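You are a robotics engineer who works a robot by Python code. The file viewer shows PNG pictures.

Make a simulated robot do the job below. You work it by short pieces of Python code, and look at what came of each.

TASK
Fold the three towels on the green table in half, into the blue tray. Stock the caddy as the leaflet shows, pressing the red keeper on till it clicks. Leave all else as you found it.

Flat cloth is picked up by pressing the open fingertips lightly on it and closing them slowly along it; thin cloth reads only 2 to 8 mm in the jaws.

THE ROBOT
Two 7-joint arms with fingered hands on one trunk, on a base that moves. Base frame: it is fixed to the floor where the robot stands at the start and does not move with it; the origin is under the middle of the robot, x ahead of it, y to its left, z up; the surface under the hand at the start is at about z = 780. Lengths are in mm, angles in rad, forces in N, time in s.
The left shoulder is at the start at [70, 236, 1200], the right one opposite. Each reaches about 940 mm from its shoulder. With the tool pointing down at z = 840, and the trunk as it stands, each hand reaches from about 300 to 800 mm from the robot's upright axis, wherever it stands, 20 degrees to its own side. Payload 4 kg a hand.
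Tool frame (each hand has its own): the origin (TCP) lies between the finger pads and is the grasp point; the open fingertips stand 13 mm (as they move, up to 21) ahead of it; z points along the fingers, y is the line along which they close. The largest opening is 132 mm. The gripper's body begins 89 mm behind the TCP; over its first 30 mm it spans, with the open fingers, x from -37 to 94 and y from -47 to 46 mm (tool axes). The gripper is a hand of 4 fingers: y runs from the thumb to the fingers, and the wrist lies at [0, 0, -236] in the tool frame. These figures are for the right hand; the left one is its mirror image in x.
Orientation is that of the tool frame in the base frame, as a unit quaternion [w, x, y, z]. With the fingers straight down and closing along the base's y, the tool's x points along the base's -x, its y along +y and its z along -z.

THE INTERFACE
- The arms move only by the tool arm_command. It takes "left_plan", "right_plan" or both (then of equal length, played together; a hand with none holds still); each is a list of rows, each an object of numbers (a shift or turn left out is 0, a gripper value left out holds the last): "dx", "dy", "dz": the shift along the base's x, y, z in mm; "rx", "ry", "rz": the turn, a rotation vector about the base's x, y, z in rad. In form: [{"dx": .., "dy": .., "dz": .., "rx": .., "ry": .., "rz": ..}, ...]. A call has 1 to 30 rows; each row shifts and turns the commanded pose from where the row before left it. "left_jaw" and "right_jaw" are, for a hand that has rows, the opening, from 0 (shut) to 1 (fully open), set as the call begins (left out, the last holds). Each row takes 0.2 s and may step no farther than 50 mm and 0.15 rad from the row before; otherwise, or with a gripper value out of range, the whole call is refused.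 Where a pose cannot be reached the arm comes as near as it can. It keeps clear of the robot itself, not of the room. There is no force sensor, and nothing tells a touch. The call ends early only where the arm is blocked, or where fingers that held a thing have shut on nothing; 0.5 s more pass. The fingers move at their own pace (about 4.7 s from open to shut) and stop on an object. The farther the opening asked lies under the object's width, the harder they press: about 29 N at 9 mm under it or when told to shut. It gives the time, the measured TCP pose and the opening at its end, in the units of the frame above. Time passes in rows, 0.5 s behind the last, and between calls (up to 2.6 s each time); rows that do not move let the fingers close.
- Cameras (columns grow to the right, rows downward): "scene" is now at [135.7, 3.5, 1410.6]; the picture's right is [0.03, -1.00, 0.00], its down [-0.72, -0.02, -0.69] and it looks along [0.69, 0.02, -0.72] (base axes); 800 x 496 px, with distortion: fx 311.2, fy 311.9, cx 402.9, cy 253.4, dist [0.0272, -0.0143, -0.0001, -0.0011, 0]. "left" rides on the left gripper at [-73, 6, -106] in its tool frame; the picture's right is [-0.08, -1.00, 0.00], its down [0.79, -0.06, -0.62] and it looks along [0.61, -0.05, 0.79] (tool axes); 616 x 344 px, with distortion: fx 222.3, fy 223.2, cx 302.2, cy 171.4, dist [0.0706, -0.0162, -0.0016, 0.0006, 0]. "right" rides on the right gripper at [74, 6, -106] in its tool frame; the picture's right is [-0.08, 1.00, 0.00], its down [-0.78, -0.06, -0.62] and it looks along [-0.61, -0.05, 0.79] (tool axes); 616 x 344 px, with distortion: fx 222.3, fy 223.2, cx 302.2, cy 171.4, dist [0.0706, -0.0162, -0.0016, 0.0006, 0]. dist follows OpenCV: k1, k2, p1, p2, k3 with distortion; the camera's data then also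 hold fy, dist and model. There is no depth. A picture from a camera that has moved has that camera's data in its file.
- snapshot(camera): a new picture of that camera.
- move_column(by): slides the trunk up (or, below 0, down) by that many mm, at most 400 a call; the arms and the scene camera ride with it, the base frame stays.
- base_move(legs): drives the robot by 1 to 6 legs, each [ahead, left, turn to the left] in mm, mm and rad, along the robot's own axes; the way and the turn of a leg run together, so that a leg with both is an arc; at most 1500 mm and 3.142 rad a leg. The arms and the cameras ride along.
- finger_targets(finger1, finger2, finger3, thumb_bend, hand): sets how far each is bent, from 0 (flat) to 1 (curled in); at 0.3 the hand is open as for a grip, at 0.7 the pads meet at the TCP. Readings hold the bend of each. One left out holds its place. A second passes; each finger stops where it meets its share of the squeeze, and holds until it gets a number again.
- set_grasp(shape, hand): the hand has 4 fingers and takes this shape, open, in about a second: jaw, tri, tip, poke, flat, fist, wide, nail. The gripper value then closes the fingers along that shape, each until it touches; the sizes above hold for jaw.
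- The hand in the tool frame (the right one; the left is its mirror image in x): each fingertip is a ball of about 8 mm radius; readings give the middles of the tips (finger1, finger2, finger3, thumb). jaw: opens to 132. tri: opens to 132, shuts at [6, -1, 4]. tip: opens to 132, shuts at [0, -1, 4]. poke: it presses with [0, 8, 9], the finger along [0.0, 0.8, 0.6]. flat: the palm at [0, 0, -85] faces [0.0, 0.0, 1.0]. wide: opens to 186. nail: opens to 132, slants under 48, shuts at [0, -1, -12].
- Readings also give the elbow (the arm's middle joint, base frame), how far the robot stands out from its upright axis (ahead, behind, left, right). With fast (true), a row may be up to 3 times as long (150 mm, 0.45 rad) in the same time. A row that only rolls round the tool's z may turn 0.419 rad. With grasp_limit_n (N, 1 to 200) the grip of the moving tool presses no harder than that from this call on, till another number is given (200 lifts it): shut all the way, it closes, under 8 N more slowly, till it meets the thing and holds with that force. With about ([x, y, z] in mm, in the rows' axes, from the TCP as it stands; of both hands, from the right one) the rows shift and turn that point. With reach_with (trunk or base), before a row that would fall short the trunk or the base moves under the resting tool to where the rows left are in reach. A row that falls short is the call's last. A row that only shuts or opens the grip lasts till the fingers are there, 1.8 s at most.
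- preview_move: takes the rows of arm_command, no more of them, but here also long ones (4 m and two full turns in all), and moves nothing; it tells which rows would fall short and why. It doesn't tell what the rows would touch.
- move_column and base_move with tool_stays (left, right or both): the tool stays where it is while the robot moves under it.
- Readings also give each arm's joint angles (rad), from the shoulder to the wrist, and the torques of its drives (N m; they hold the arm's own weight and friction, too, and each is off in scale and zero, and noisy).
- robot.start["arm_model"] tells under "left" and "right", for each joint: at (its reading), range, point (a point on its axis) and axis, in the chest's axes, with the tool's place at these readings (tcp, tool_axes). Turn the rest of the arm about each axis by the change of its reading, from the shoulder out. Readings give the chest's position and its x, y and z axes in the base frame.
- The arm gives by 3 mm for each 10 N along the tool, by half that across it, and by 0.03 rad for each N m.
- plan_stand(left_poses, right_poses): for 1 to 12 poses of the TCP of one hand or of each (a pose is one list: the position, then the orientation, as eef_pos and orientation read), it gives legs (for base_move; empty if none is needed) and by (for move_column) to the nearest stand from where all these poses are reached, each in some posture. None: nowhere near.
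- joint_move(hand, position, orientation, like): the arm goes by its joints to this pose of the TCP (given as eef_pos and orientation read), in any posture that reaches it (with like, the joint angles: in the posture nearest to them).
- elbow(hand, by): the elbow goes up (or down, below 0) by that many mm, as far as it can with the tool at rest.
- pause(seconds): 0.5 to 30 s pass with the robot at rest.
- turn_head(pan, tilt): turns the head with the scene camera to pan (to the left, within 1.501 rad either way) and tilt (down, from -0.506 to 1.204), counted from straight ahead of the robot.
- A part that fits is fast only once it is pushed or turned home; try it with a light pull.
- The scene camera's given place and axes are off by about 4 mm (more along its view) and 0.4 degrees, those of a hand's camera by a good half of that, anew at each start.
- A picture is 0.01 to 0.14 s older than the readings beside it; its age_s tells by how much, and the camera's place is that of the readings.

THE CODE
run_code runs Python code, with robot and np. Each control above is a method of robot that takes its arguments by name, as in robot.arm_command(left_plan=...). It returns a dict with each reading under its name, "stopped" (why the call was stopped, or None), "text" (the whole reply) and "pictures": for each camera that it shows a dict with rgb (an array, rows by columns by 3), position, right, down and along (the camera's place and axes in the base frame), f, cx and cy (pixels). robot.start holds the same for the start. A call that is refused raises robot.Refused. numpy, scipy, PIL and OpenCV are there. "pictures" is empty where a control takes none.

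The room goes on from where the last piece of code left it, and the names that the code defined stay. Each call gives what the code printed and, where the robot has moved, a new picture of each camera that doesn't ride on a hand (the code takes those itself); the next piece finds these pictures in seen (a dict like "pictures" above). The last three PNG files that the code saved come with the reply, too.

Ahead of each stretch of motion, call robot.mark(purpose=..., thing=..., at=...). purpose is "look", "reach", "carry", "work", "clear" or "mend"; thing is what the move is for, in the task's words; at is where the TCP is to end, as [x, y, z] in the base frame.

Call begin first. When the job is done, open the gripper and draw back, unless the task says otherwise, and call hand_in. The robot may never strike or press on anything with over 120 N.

Request:
begin()

```text
The code runs in /workdir/runs/start0.
clock: 0.0
left_eef_pos: [338.3, 171.0, 828.4]
left_orientation: [-0.004, 0.0, 1.0, 0.003]
left_opening: 131.8
left_shape: jaw
left_bend: [0.3, 0.3, 0.3, 0.3]
left_fingertips: [[-22.4, 73.5, 4.9], [0.0, 73.8, 5.2], [22.5, 74.8, 5.0], [-0.4, -76.0, 4.4]]
left_joint angles: [1.719, 0.693, -1.981, 2.402, -1.279, -0.145, -1.478]
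left_joint torques: [13.23, -0.16, 2.8, 1.0, -0.04, 0.07, 0.13]
left_elbow: [353.8, 434.9, 1230.0]
right_eef_pos: [332.9, 28.0, 962.0]
right_orientation: [-0.003, -0.003, 1.0, -0.004]
right_opening: 131.8
right_shape: jaw
right_bend: [0.3, 0.3, 0.3, 0.3]
right_fingertips: [[23.3, 73.7, 5.2], [0.6, 74.5, 5.4], [-23.5, 73.6, 4.5], [-0.2, -74.6, 3.8]]
right_joint angles: [2.044, 0.112, -1.723, 2.166, -1.225, 0.34, 2.072]
right_joint torques: [17.98, 1.29, 6.57, -2.66, 0.07, -0.06, 0.13]
right_elbow: [383.0, -243.9, 1355.0]
trunk travel left (down, up): [-679.0, 261.0]
robot x, y, heading: [1.9, 1.4, -0.002]
stands out: [470.0, 290.0, 510.0, 320.0]
chest position: [3.9, 1.1, 1199.6]
chest axes: [[1.0, 0.0, -0.0032], [0.0, 1.0, -0.0009], [0.0032, 0.0009, 1.0]]
head pan, tilt: [0.026, 0.805]
at 0 s; pictures: scene
```

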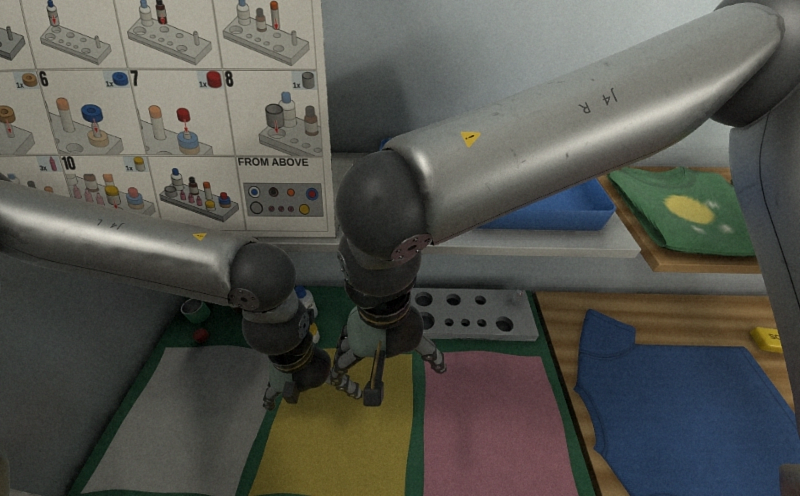

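```python
from PIL import Image
import json
print(robot.start.keys())
for k,v in robot.start.items():
    if k not in('pictures',): print(k, v)
def save(p,name,s=2):
    im=Image.fromarray(p['rgb'])
    im=im.resize((im.width*s,im.height*s),Image.LANCZOS); im.save(name)
P={}
for c in ['scene','left','right']:
    r=robot.snapshot(camera=c)
    p=r['pictures'][c]; P[c]=p
    print(c,{k:v for k,v in p.items() if k!='rgb'})
    save(p,c+'0.png')
```

```text
dict_keys(['stopped', 'text', 'clock', 'left_eef_pos', 'left_orientation', 'left_opening', 'left_shape', 'left_bend', 'left_fingertips', 'left_joint angles', 'left_joint torques', 'left_elbow', 'right_eef_pos', 'right_orientation', 'right_opening', 'right_shape', 'right_bend', 'right_fingertips', 'right_joint angles', 'right_joint torques', 'right_elbow', 'trunk travel left (down, up)', 'robot x, y, heading', 'stands out', 'chest position', 'chest axes', 'head pan, tilt', 'pictures', 'arm_model'])
stopped None
text clock: 0.0
left_eef_pos: [338.3, 171.0, 828.4]
left_orientation: [-0.004, 0.0, 1.0, 0.003]
left_opening: 131.8
left_shape: jaw
left_bend: [0.3, 0.3, 0.3, 0.3]
left_fingertips: [[-22.4, 73.5, 4.9], [0.0, 73.8, 5.2], [22.5, 74.8, 5.0], [-0.4, -76.0, 4.4]]
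left_joint angles: [1.719, 0.693, -1.981, 2.402, -1.279, -0.145, -1.478]
left_joint torques: [13.23, -0.16, 2.8, 1.0, -0.04, 0.07, 0.13]
left_elbow: [353.8, 434.9, 1230.0]
right_eef_pos: [332.9, 28.0, 962.0]
right_orientation: [-0.003, -0.003, 1.0, -0.004]
right_opening: 131.8
right_shape: jaw
right_bend: [0.3, 0.3, 0.3, 0.3]
right_fingertips: [[23.3, 73.7, 5.2], [0.6, 74.5, 5.4], [-23.5, 73.6, 4.5], [-0.2, -74.6, 3.8]]
right_joint angles: [2.044, 0.112, -1.723, 2.166, -1.225, 0.34, 2.072]
right_joint torques: [17.98, 1.29, 6.57, -2.66, 0.07, -0.06, 0.13]
right_elbow: [383.0, -243.9, 1355.0]
trunk travel left (down, up): [-679.0, 261.0]
robot x, y, heading: [1.9, 1.4, -0.002]
stands out: [470.0, 290.0, 510.0, 320.0]
chest position: [3.9, 1.1, 1199.6]
chest axes: [[1.0, 0.0, -0.0032], [0.0, 1.0, -0.0009], [0.0032, 0.0009, 1.0]]
head pan, tilt: [0.026, 0.805]
clock 0.0
left_eef_pos [338.3, 171.0, 828.4]
left_orientation [-0.004, 0.0, 1.0, 0.003]
left_opening 131.8
left_shape jaw
left_bend [0.3, 0.3, 0.3, 0.3]
left_fingertips [[-22.4, 73.5, 4.9], [0.0, 73.8, 5.2], [22.5, 74.8, 5.0], [-0.4, -76.0, 4.4]]
left_joint angles [1.719, 0.693, -1.981, 2.402, -1.279, -0.145, -1.478]
left_joint torques [13.23, -0.16, 2.8, 1.0, -0.04, 0.07, 0.13]
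left_elbow [353.8, 434.9, 1230.0]
right_eef_pos [332.9, 28.0, 962.0]
right_orientation [-0.003, -0.003, 1.0, -0.004]
right_opening 131.8
right_shape jaw
right_bend [0.3, 0.3, 0.3, 0.3]
right_fingertips [[23.3, 73.7, 5.2], [0.6, 74.5, 5.4], [-23.5, 73.6, 4.5], [-0.2, -74.6, 3.8]]
right_joint angles [2.044, 0.112, -1.723, 2.166, -1.225, 0.34, 2.072]
right_joint torques [17.98, 1.29, 6.57, -2.66, 0.07, -0.06, 0.13]
right_elbow [383.0, -243.9, 1355.0]
trunk travel left (down, up) [-679.0, 261.0]
robot x, y, heading [1.9, 1.4, -0.002]
stands out [470.0, 290.0, 510.0, 320.0]
chest position [3.9, 1.1, 1199.6]
chest axes [[1.0, 0.0, -0.0032], [0.0, 1.0, -0.0009], [0.0032, 0.0009, 1.0]]
head pan, tilt [0.026, 0.805]
arm_model {'left': {'at': [1.72002, 0.6929, -1.9806, 2.40192, -1.27863, -0.14469, -1.47794], 'range': [[-1.15192, 2.96706], [-0.40143, 2.56563], [-2.56563, 2.56563], [0.03491, 2.51327], [-1.46608, 1.46608], [-2.00713, 2.00713], [-3.00197, 3.00197]], 'point': [[66.2, 161.2, 0.6], [66.2, 234.4, 0.7], [145.4, 301.0, 12.9], [350.4, 434.1, 31.9], [344.7, 165.9, -54.7], [333.3, 167.6, -132.3], [333.2, 168.0, -187.3]], 'axis': [[0.0, -1.0, -0.0009], [-0.1518, -0.0009, 0.9884], [-0.7605, -0.6386, -0.1174], [-0.1122, 0.3074, -0.9449], [-0.985, 0.0907, 0.1465], [0.0928, 0.9956, 0.0081], [0.0016, -0.0082, 1.0]], 'slides': [False, False, False, False, False, False, False], 'tcp': [332.9, 169.5, -368.6], 'tool_axes': [[-1.0, 0.0001, 0.0016], [0.0001, 1.0, 0.0082], [-0.0016, 0.0082, -1.0]]}, 'right': {'at': [2.04396, 0.11257, -1.72281, 2.16683, -1.22435, 0.33999, 2.07153], 'range': [[-1.15192, 2.96706], [-0.40143, 2.56563], [-2.56563, 2.56563], [0.03491, 2.51327], [-1.46608, 1.46608], [-2.00713, 2.00713], [-3.00197, 3.00197]], 'point': [[66.2, -163.4, 0.3], [66.2, -236.6, 0.3], [158.2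, -248.4, 47.8], [378.2, -244.9, 155.9], [304.2, 14.9, 75.5], [327.0, 27.3, 1.4], [327.0, 27.0, -53.6]], 'axis': [[0.0, -1.0, -0.0009], [0.4586, 0.0008, -0.8886], [0.883, -0.1127, 0.4556], [-0.4382, 0.1496, 0.8863], [0.8251, 0.4581, 0.3306], [-0.4842, 0.875, -0.004], [-0.0007, -0.005, -1.0]], 'slides': [False, False, False, False, False, False, False], 'tcp': [326.8, 26.1, -234.9], 'tool_axes': [[-1.0, -0.0048, 0.0007], [-0.0048, 1.0, -0.005], [-0.0007, -0.005, -1.0]]}}
scene {'position': array([ 135.7,    3.5, 1410.6]), 'right': array([ 2.700e-02, -9.996e-01,  8.000e-04]), 'down': array([-0.723 , -0.0201, -0.6906]), 'along': array([ 0.6904,  0.018 , -0.7232]), 'f': 311.2, 'cx': 402.9, 'cy': 253.4, 'fy': 311.9, 'dist': array([ 0.0272, -0.0143, -0.0001, -0.0011,  0.    ]), 'model': 'radial', 'age_s': 0.024}
left {'position': array([412.4, 175.6, 933.9]), 'right': array([ 0.0771, -0.997 , -0.0057]), 'down': array([-0.7801, -0.0639,  0.6223]), 'along': array([-0.6208, -0.0436, -0.7828]), 'f': 222.3, 'cx': 302.2, 'cy': 171.4, 'fy': 223.2, 'dist': array([ 0.0706, -0.0162, -0.0016,  0.0006,  0.    ]), 'model': 'radial', 'age_s': 0.026}
right {'position': array([ 259.8,   33.4, 1069.4]), 'right': array([ 0.0726,  0.9973, -0.0085]), 'down': array([ 0.7893, -0.0522,  0.6118]), 'along': array([ 0.6097, -0.0511, -0.791 ]), 'f': 222.3, 'cx': 302.2, 'cy': 171.4, 'fy': 223.2, 'dist': array([ 0.0706, -0.0162, -0.0016,  0.0006,  0.    ]), 'model': 'radial', 'age_s': 0.036}
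at 0 s; pictures: scene0.png, left0.png, right0.png
```

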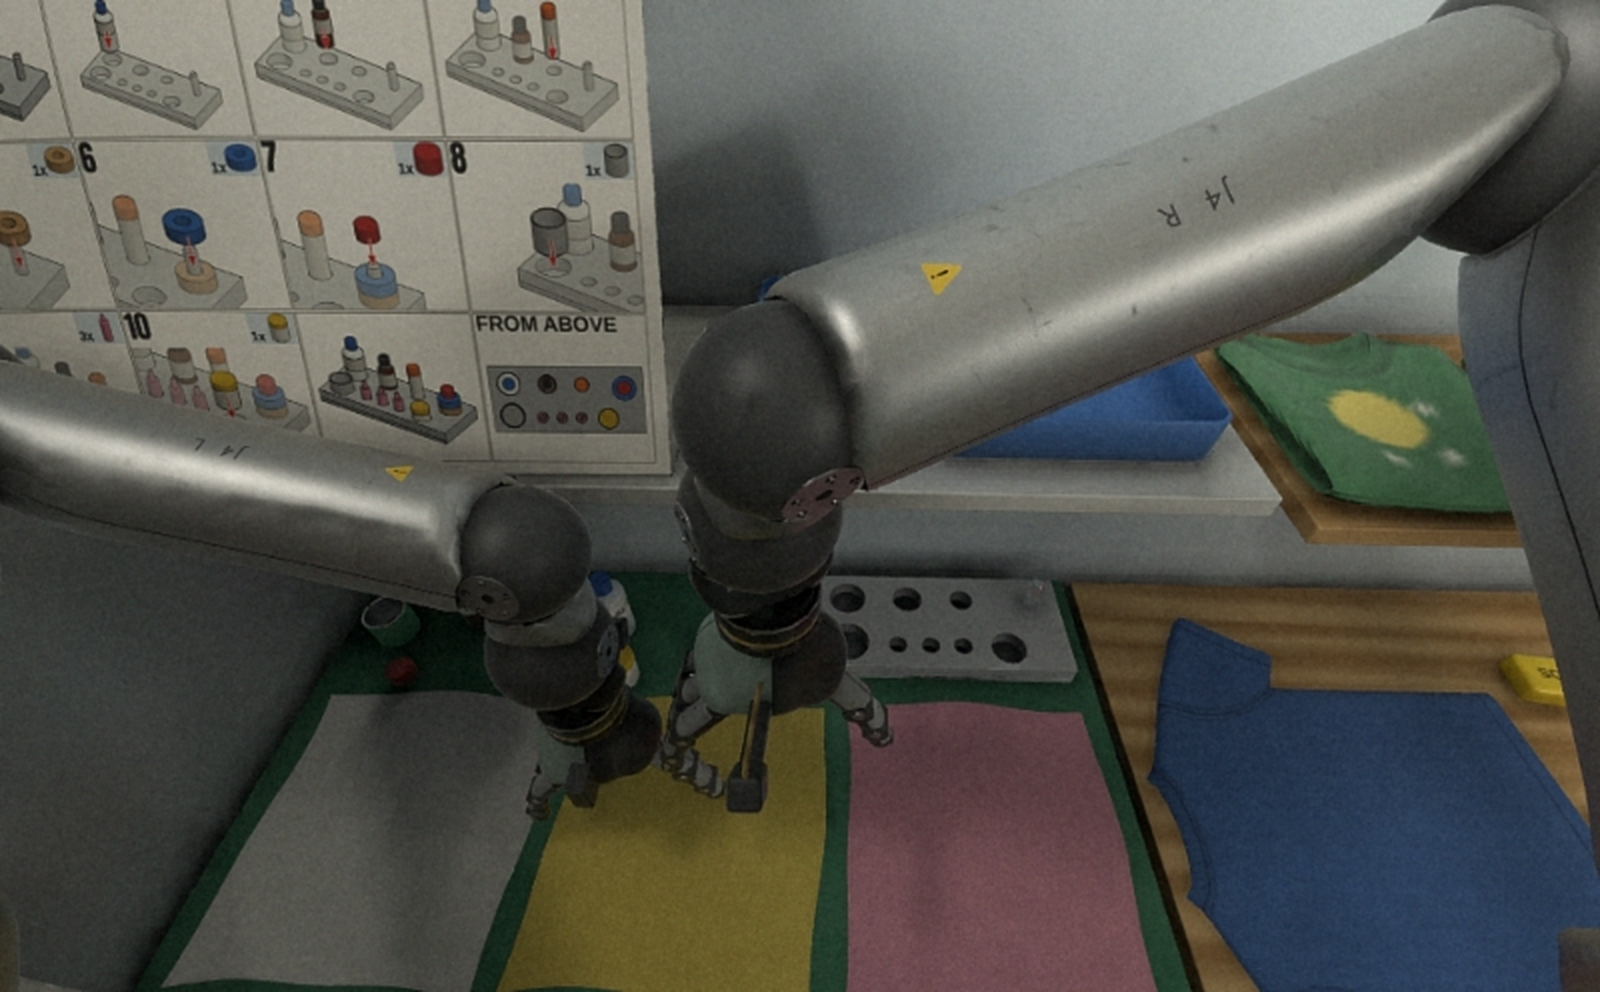

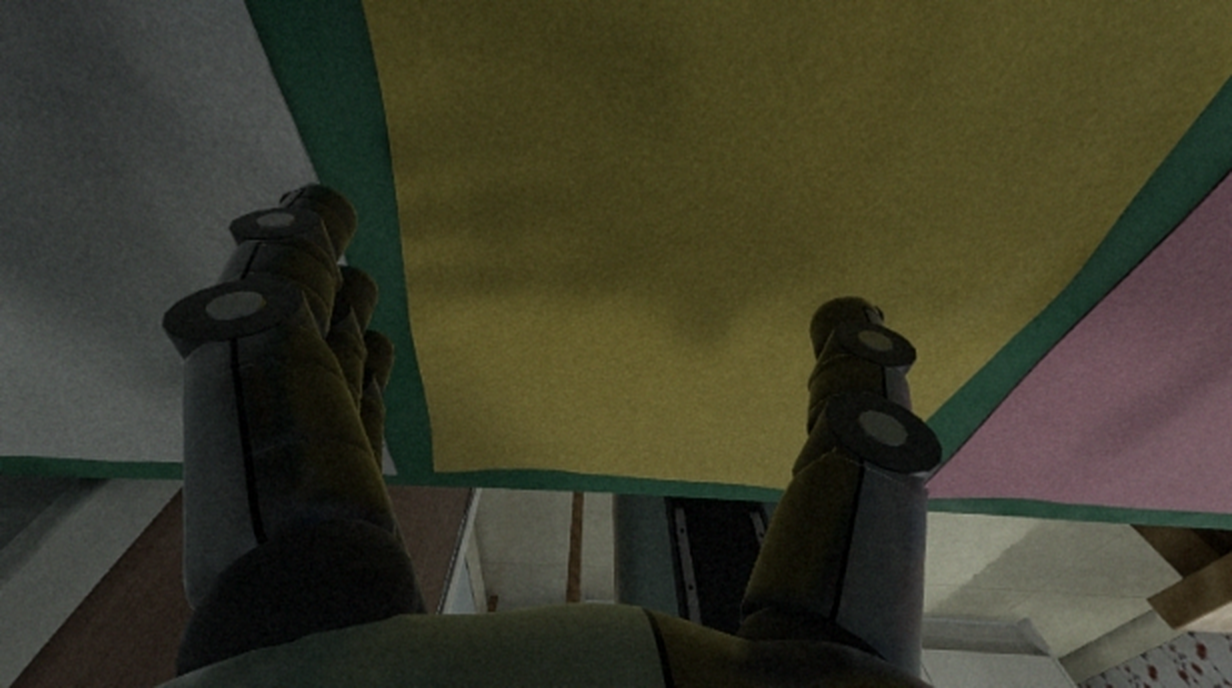

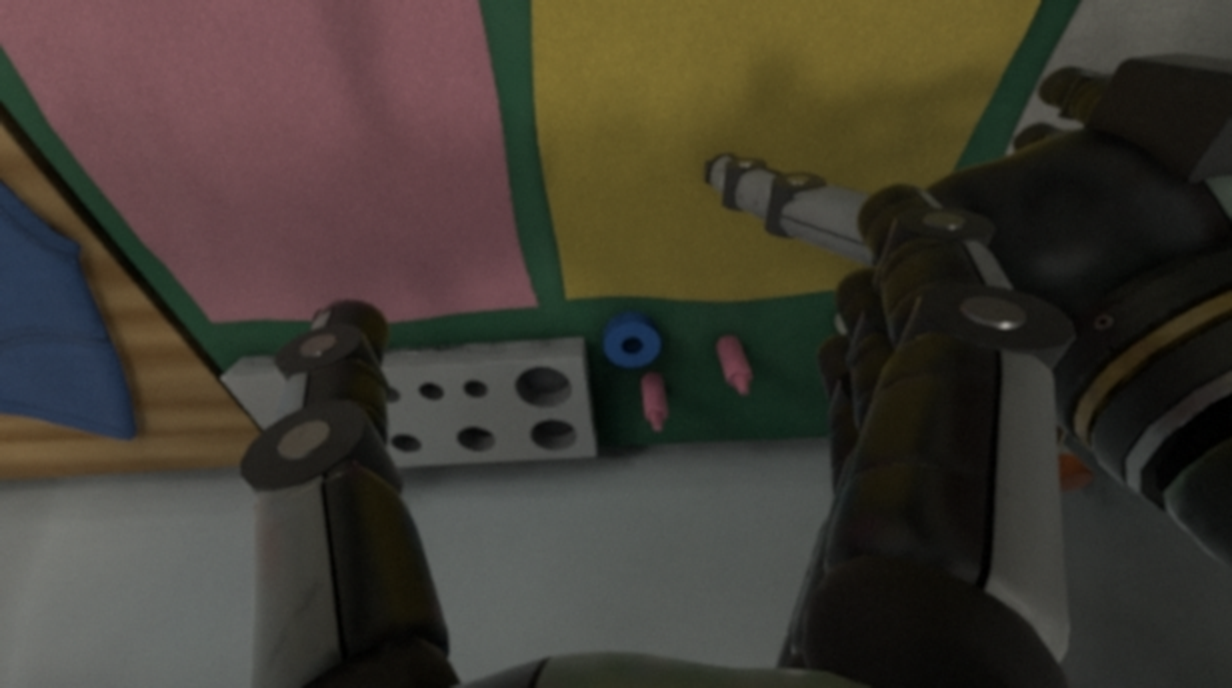

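```python
import cv2
from scipy.spatial.transform import Rotation as Rot
np.set_printoptions(precision=1,suppress=True,linewidth=150)
def KD(p):
    K=np.array([[p['f'],0,p['cx']],[0,p['fy'],p['cy']],[0,0,1.]]); return K,np.array(p['dist'],float)
def Rc(p): return np.array([p['right'],p['down'],p['along']]).T
def ray(p,u,v):
    K,D=KD(p)
    x=cv2.undistortPointsIter(np.array([[[u,v]]],float),K,D,None,None,(3,50,1e-9))[0,0]
    d=Rc(p)@np.array([x[0],x[1],1.]); return d/np.linalg.norm(d)
def onz(p,u,v,z):
    d=ray(p,u,v); o=np.array(p['position'],float); return o+d*(z-o[2])/d[2]
def proj(p,X):
    K,D=KD(p); X=np.atleast_2d(np.array(X,float))
    c=(X-np.array(p['position']))@Rc(p)
    return cv2.projectPoints(c,np.zeros(3),np.zeros(3),K,D)[0][:,0].squeeze()
def tri(obs):
    A=np.zeros((3,3));b=np.zeros(3)
    for p,u,v in obs:
        d=ray(p,u,v);M=np.eye(3)-np.outer(d,d);A+=M;b+=M@np.array(p['position'])
    X=np.linalg.solve(A,b)
    return X,[np.round(proj(p,X)-[u,v],1) for p,u,v in obs]
def snap(c,n=1):
    ps=[robot.snapshot(camera=c)['pictures'][c] for i in range(n)]
    p=dict(ps[-1]); p['rgb']=np.clip(np.mean([q['rgb'].astype(float) for q in ps],0)+.5,0,255).astype(np.uint8)
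    return p
def bright(a,g=0.7):
    return (255*(a/255.)**g).astype(np.uint8)
def crop(p,box,name,s=5,g=0.7,grid=0):
    x0,y0,x1,y1=box
    a=bright(p['rgb'][y0:y1,x0:x1],g)
    a=cv2.resize(a,None,fx=s,fy=s,interpolation=cv2.INTER_CUBIC)
    if grid:
        for x in range((x0+grid-1)//grid*grid,x1,grid):
            X=int((x-x0+.5)*s); cv2.line(a,(X,0),(X,8),(255,255,0),1); cv2.putText(a,str(x),(X-12,20),0,0.4,(255,255,0),1)
        for y in range((y0+grid-1)//grid*grid,y1,grid):
            Y=int((y-y0+.5)*s); cv2.line(a,(0,Y),(8,Y),(255,255,0),1); cv2.putText(a,str(y),(10,Y+4),0,0.4,(255,255,0),1)
    Image.fromarray(a).save(name)
S0=snap('scene',6);R0=snap('right',6);L0=snap('left',6)
for n,(u,v) in dict(gFL=(166,347),gNL=(81,493),yFR=(412,355),pFR=(541,357),pFL=(425,353),cadNR=(537,340),cadFR=(528,291),tabFR=(535,291),keeper=(200,338),cup=(197,320)).items():
    print(n,onz(S0,u,v,780))
print(tri([(S0,412,355),(R0,283,149)]))
print(tri([(S0,541,357),(R0,106,161)]))
robot.mark(purpose='look',thing='leaflet',at=[338,171,828])
r=robot.turn_head(pan=0.6,tilt=0.3)
S1=snap('scene',6); crop(S1,(0,0,800,496),'a.png',2)
```

```text
gFL [445.4 521.3 780. ]
gNL [192.1 521.1 780. ]
yFR [439.4  -8.3 780. ]
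pFR [ 443.1 -281.6  780. ]
pFL [444.6 -36.2 780. ]
cadNR [ 482.3 -283.9  780. ]
cadFR [ 616.4 -297.8  780. ]
tabFR [ 617.  -315.3  780. ]
keeper [468. 459. 780.]
cup [512.8 487.5 780. ]
(array([434. ,  -9.2, 788.7]), [array([0.5, 0.6]), array([0.7, 0.7])])
(array([ 439.4, -278.6,  786.7]), [array([0.1, 0.2]), array([0.2, 0.2])])
at 1 s; pictures: scene, a.png
```

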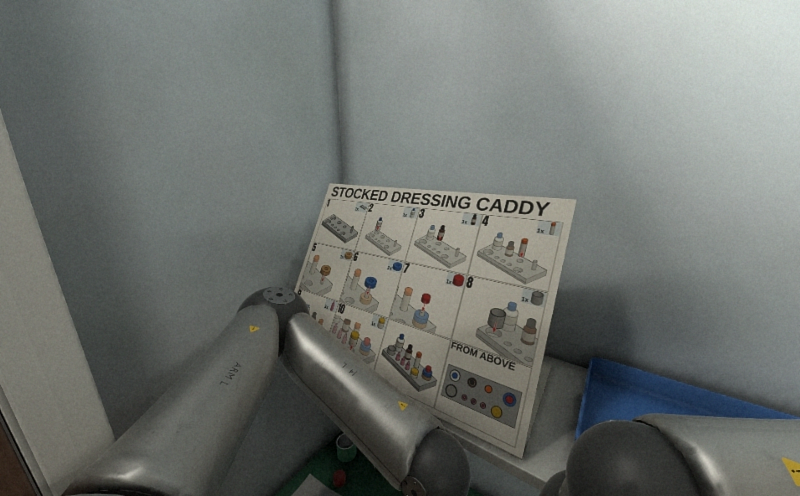

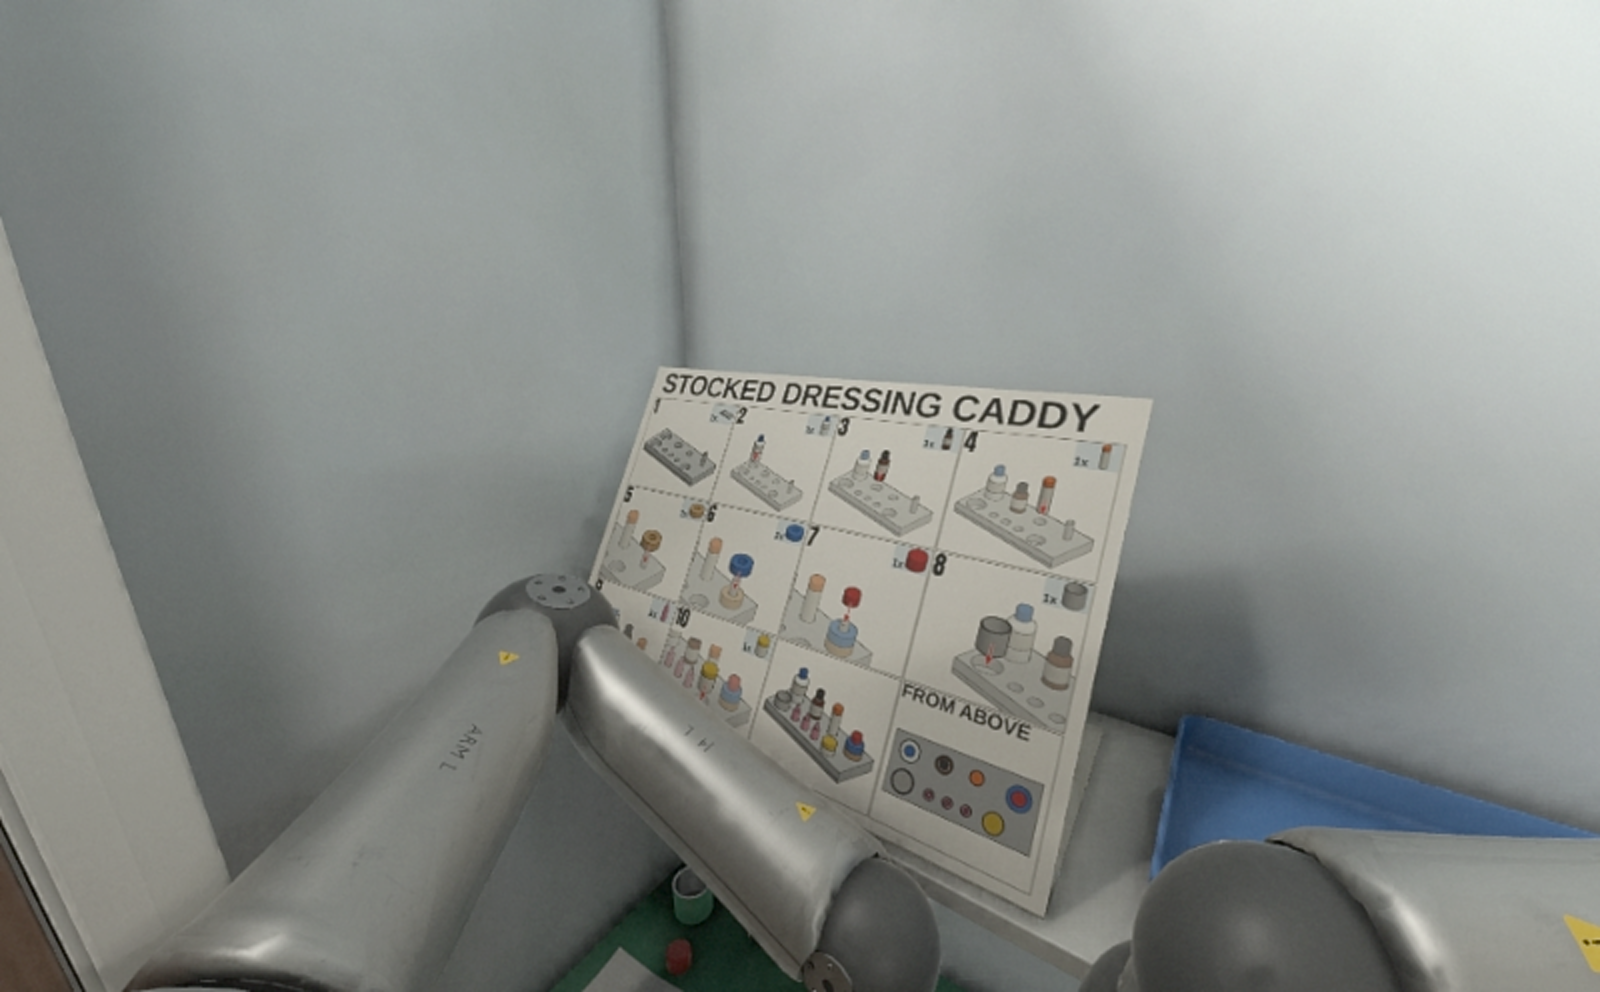

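```python
crop(S1,(280,175,590,460),'a.png',5,0.8)
crop(S0,(0,0,340,250),'b.png',5,0.7)
```

```text
at 1 s; pictures: a.png, b.png
```

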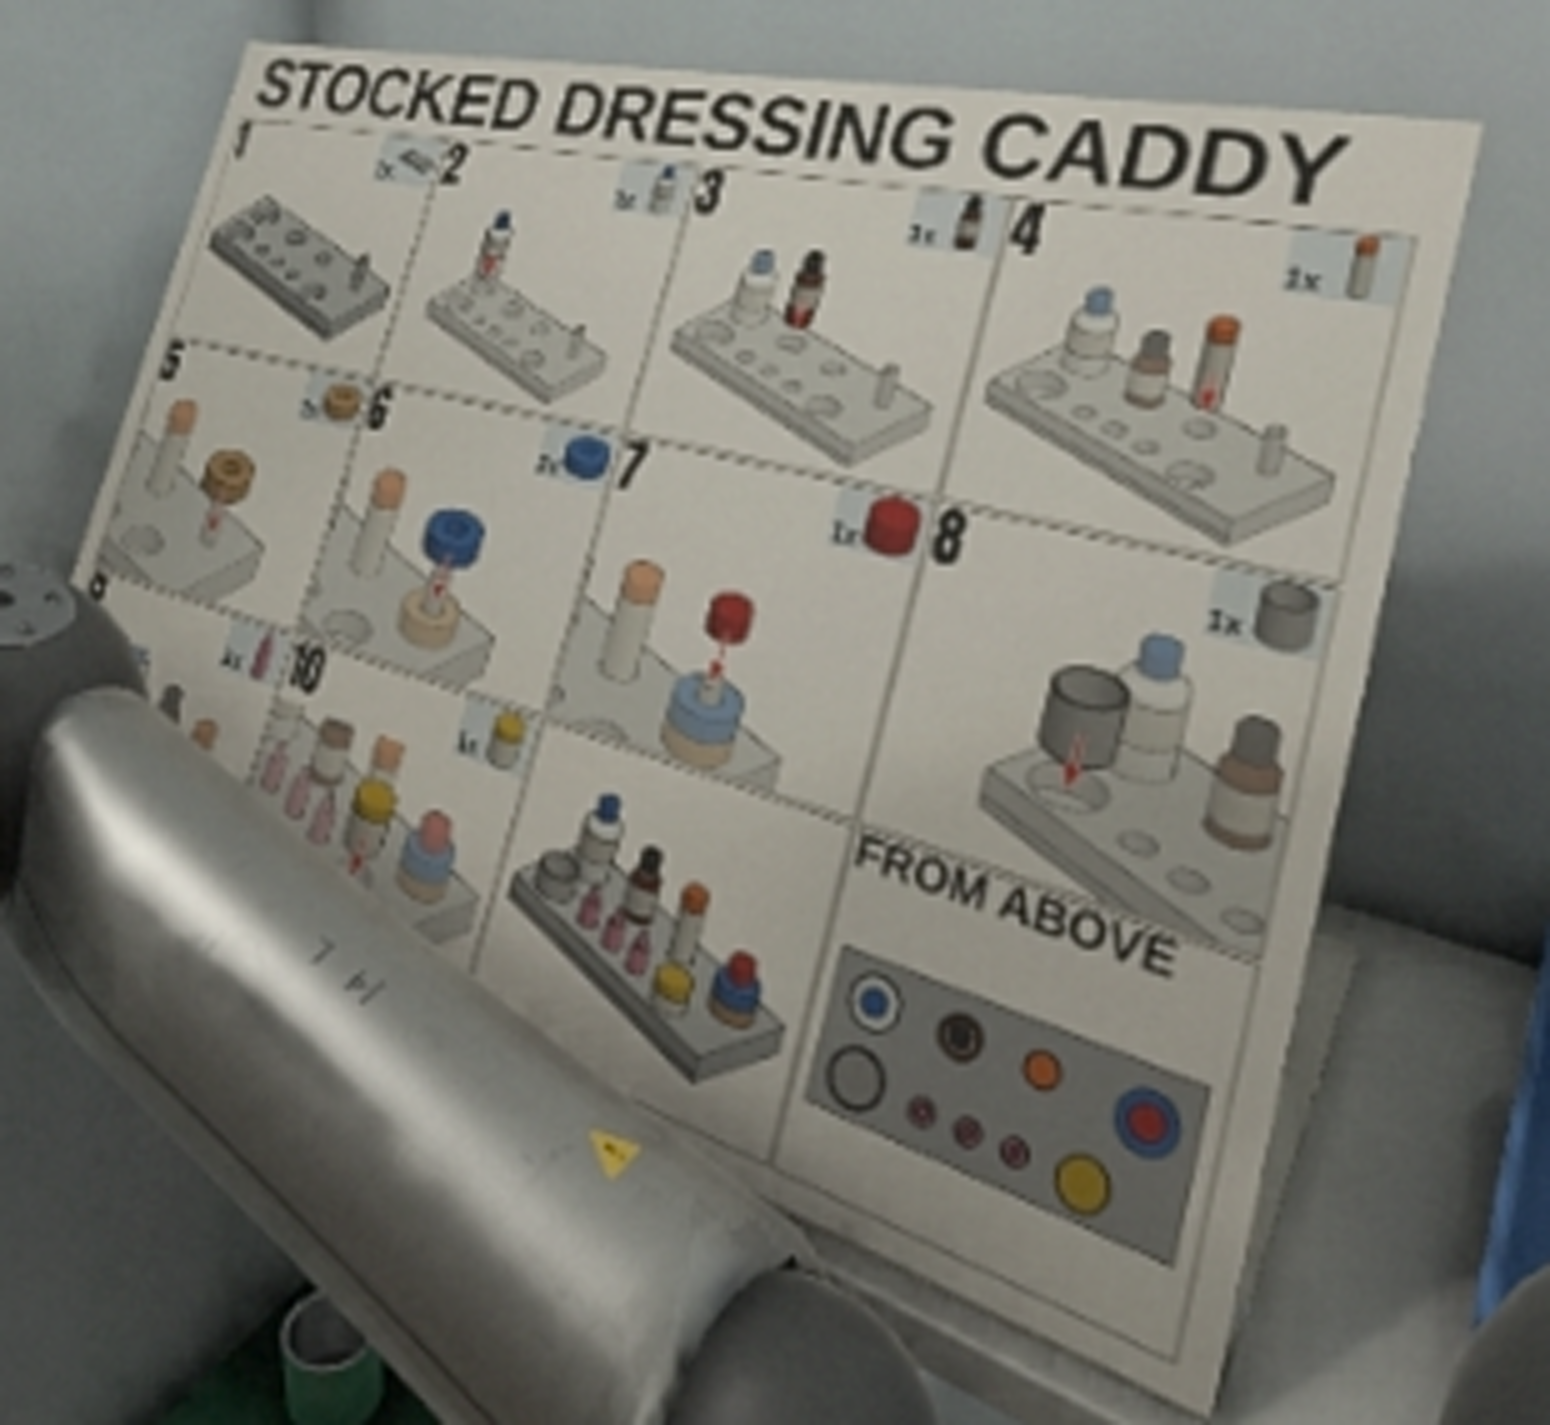

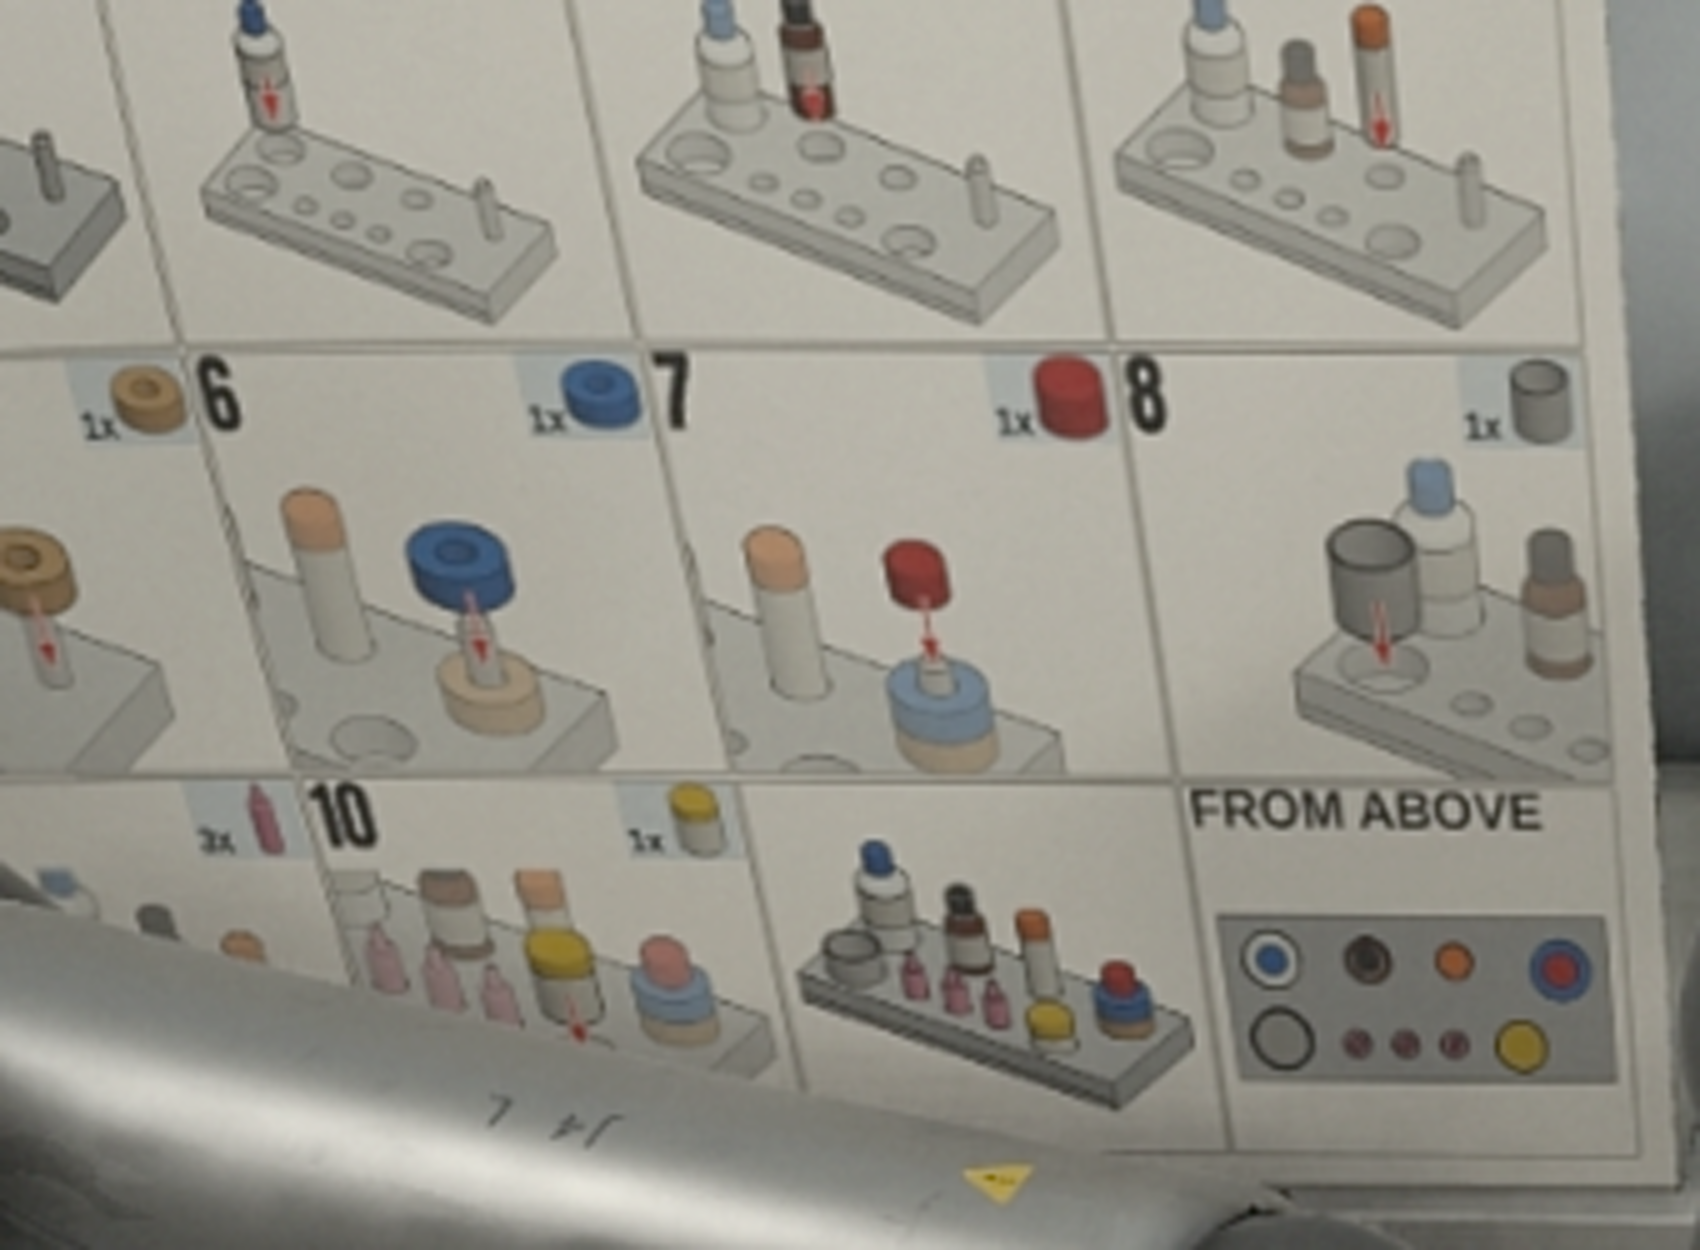

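```python
print(S1['position'],S0['position'])
crop(S0,(130,240,580,496),'a.png',4,0.55,20)
crop(S0,(330,120,800,330),'b.png',4,0.6,20)
crop(R0,(0,0,616,344),'c.png',3,0.55,20)
r=robot.preview_move(left_plan=[dict(dx=0,dy=150,dz=60)])
print(r)
```

```text
[ 132.7   54.8 1455.8] [ 135.7    3.5 1410.6]
{'stopped': None, 'text': 'every row is in reach\nleft fingertips at the last pose, as now bent (base frame): [[360.0, 394.0, 884.0], [337.0, 394.0, 885.0], [314.0, 394.0, 885.0], [337.0, 244.0, 884.0]]', 'every row is in reach': '', 'left fingertips at the last pose, as now bent (base frame)': [[360.0, 394.0, 884.0], [337.0, 394.0, 885.0], [314.0, 394.0, 885.0], [337.0, 244.0, 884.0]], 'pictures': {}}
at 1 s; pictures: scene, a.png, b.png, c.png
```

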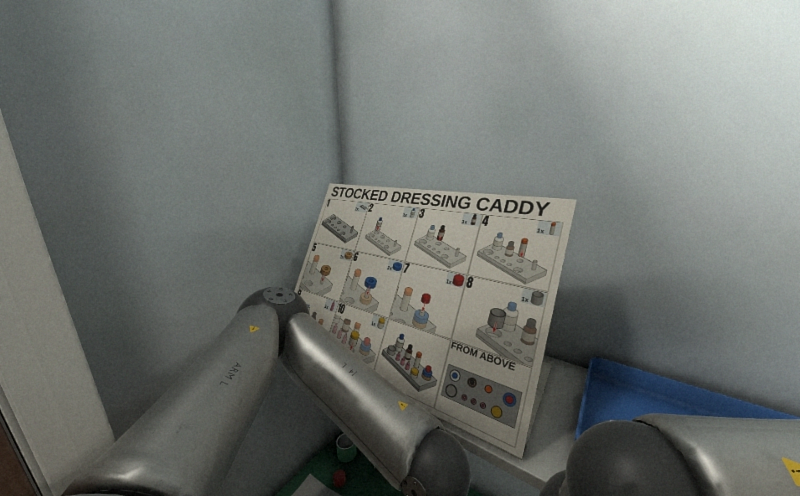

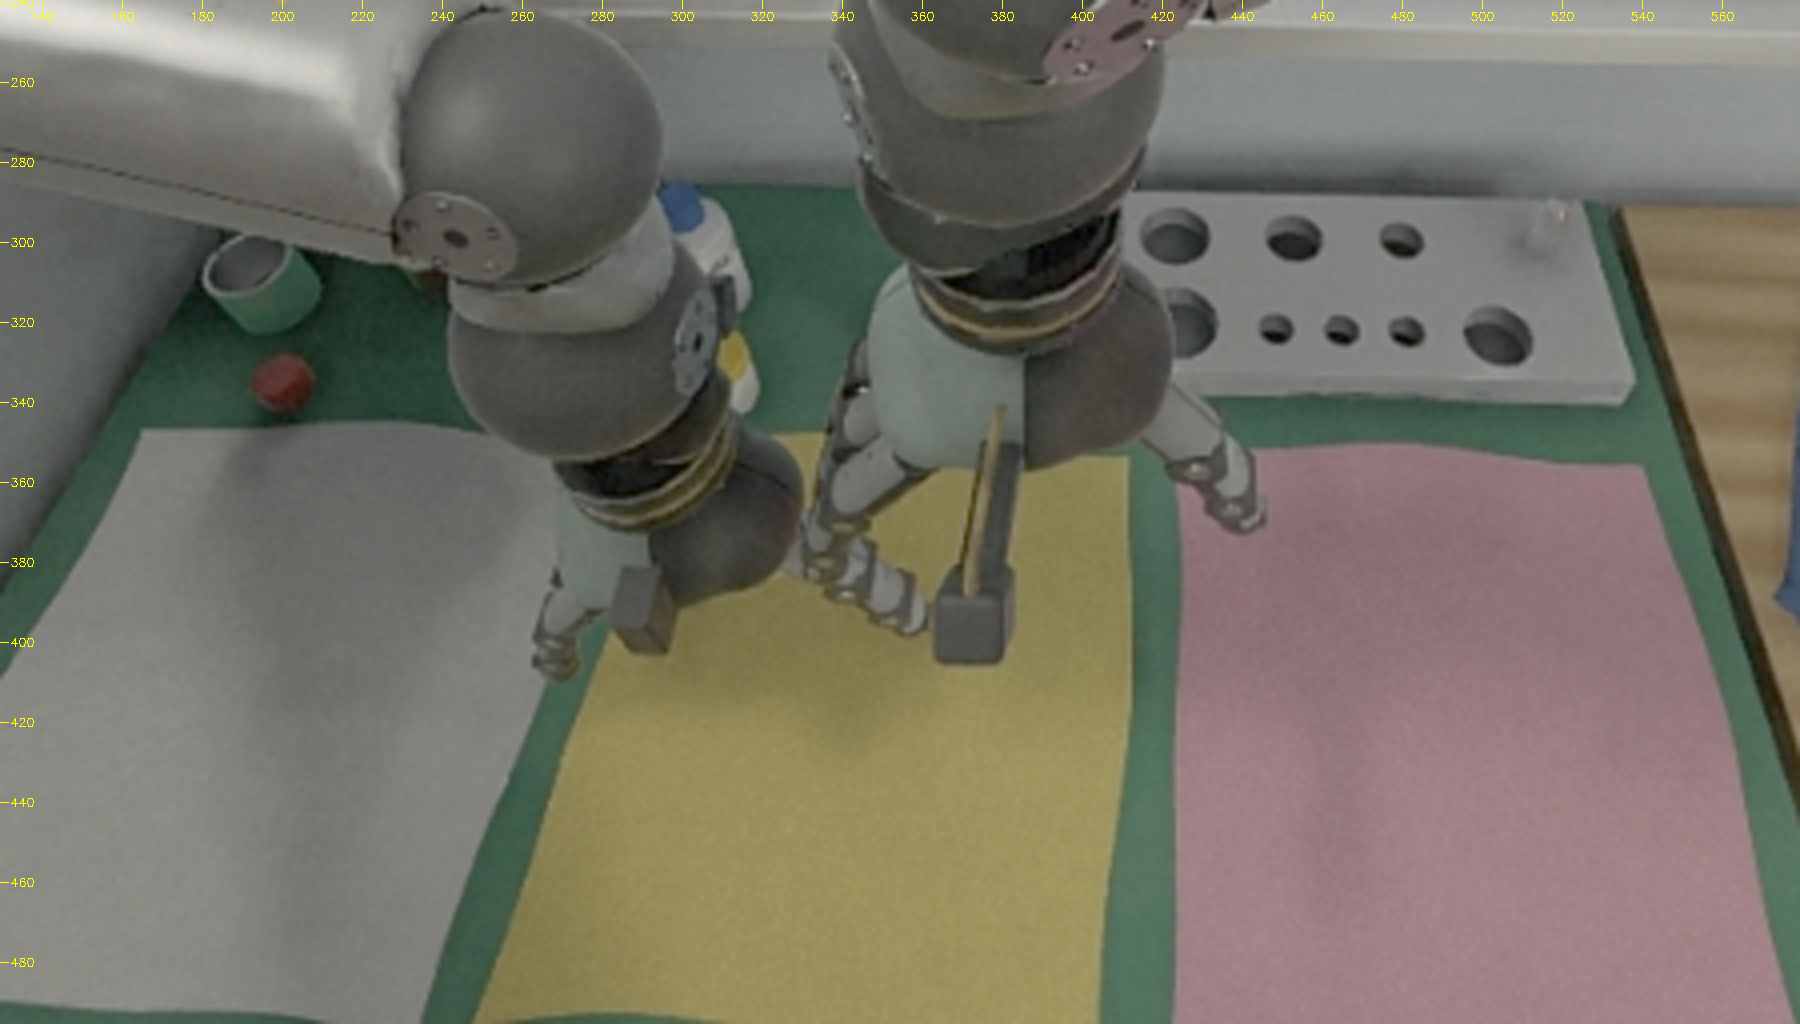

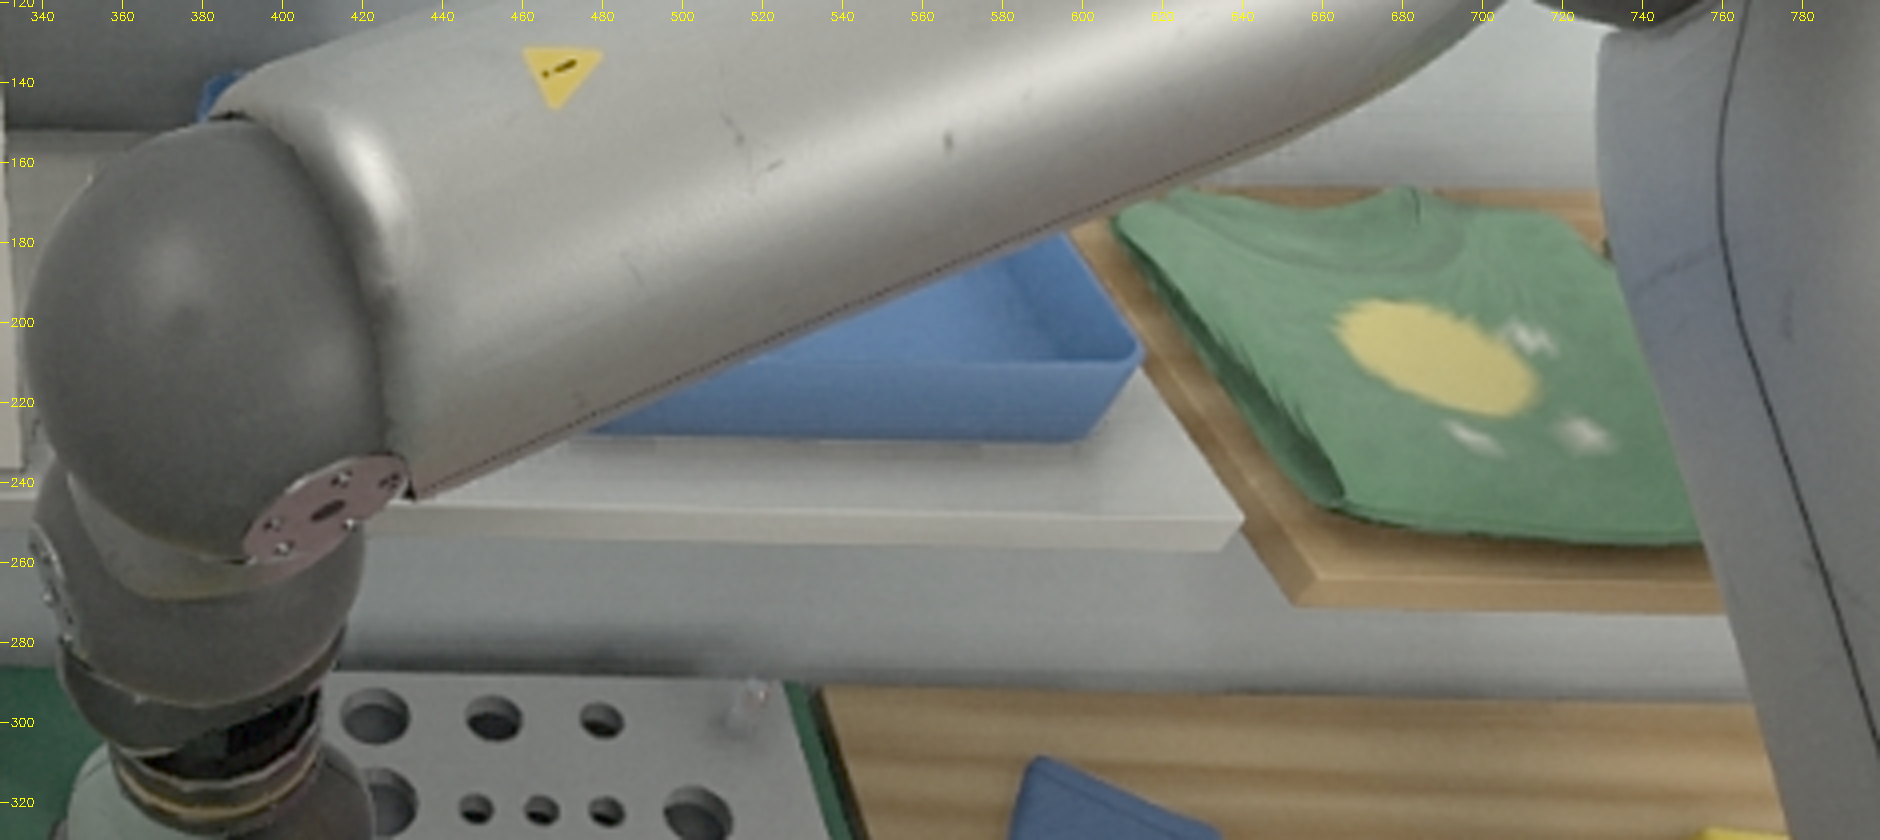

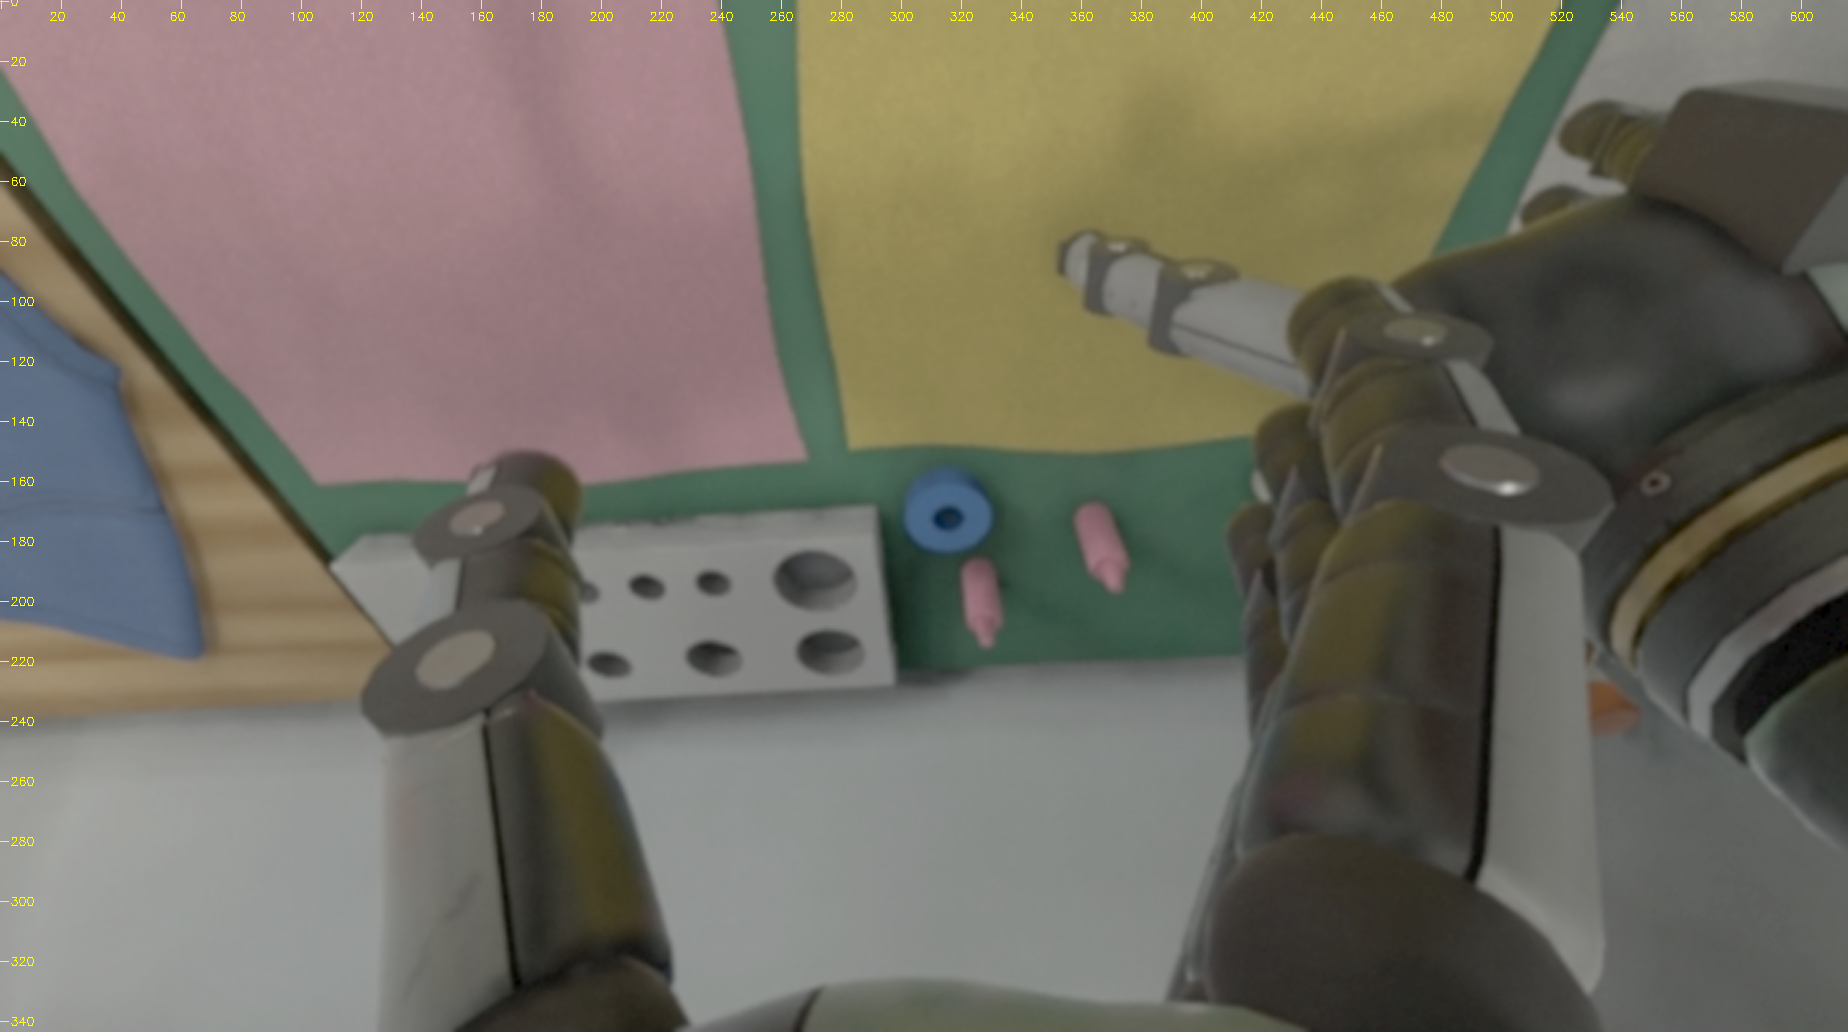

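```python
def onx(p,u,v,x):
    d=ray(p,u,v); o=np.array(p['position'],float); return o+d*(x-o[0])/d[0]
def ony(p,u,v,y):
    d=ray(p,u,v); o=np.array(p['position'],float); return o+d*(y-o[1])/d[1]
print('leaf BR',tri([(S0,335.2,236.8),(S1,522.2,457.5)]))
print('tray BL',tri([(S0,382,138.5),(S1,592.5,358)]))
print('keeper',tri([(S0,200,335),(S1,339.5,478)]))
for X in (620,640):
  b=onx(S0,340,152.5,X); print('shelf back',b)
  z=b[2]
  print(' front',onz(S0,440,246,z),onz(S0,640,249,z),onz(S0,335,243,z))
  f=onz(S0,640,249,z); print(' under',onx(S0,634,257,f[0]))
  print(' tray bottom',onz(S0,600,229,z),onz(S0,480,228,z)); t=onz(S0,600,229,z); print(' tray rim',onx(S0,612,210,t[0]-3))
  print(' tray BL',onx(S0,382,138.5,X-15))
  print(' corner',onx(S1,340,150,X),onx(S1,330,10,X))
for u,v in [(185,297),(150,345),(100,430),(70,490)]: print(onz(S0,u,v,783))
```

```text
leaf BR (array([ 416.6,   94.7, 1144.8]), [array([ 0.3, -0.6]), array([-0.5,  0.6])])
tray BL (array([ 590.8,   47.8, 1186. ]), [array([-0.2,  0.3]), array([ 0.4, -0.2])])
keeper (array([461.1, 442.5, 807.4]), [array([ 0.2, -0.3]), array([-0.2,  0.3])])
shelf back [ 620.   122.5 1146.3]
 front [ 401.5  -34.2 1146.3] [ 402.9 -269.7 1146.3] [ 403.1   92.7 1146.3]
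 under [ 402.9 -270.  1132.5]
 tray bottom [ 437.3 -237.2 1146.3] [ 435.3  -86.8 1146.3]
 tray rim [ 434.3 -235.2 1178.8]
 tray BL [ 605.    48.8 1179.5]
 corner [ 620.   546.3 1465.9] [ 620.   549.4 1706.7]
shelf back [ 640.   127.4 1135.4]
 front [ 412.5  -35.7 1135.4] [ 413.9 -281.  1135.4] [ 414.1   96.4 1135.4]
 under [ 413.9 -281.3 1121. ]
 tray bottom [ 449.7 -247.1 1135.4] [ 447.6  -90.5 1135.4]
 tray rim [ 446.7 -245.1 1169.2]
 tray BL [ 625.    50.7 1169.6]
 corner [ 640.   566.4 1466.3] [ 640.   569.7 1717. ]
[573.7 544.9 783. ]
[447.7 555.5 783. ]
[283.1 549.3 783. ]
[194.8 539.5 783. ]
at 1 s; pictures: none, as the robot has not moved
```

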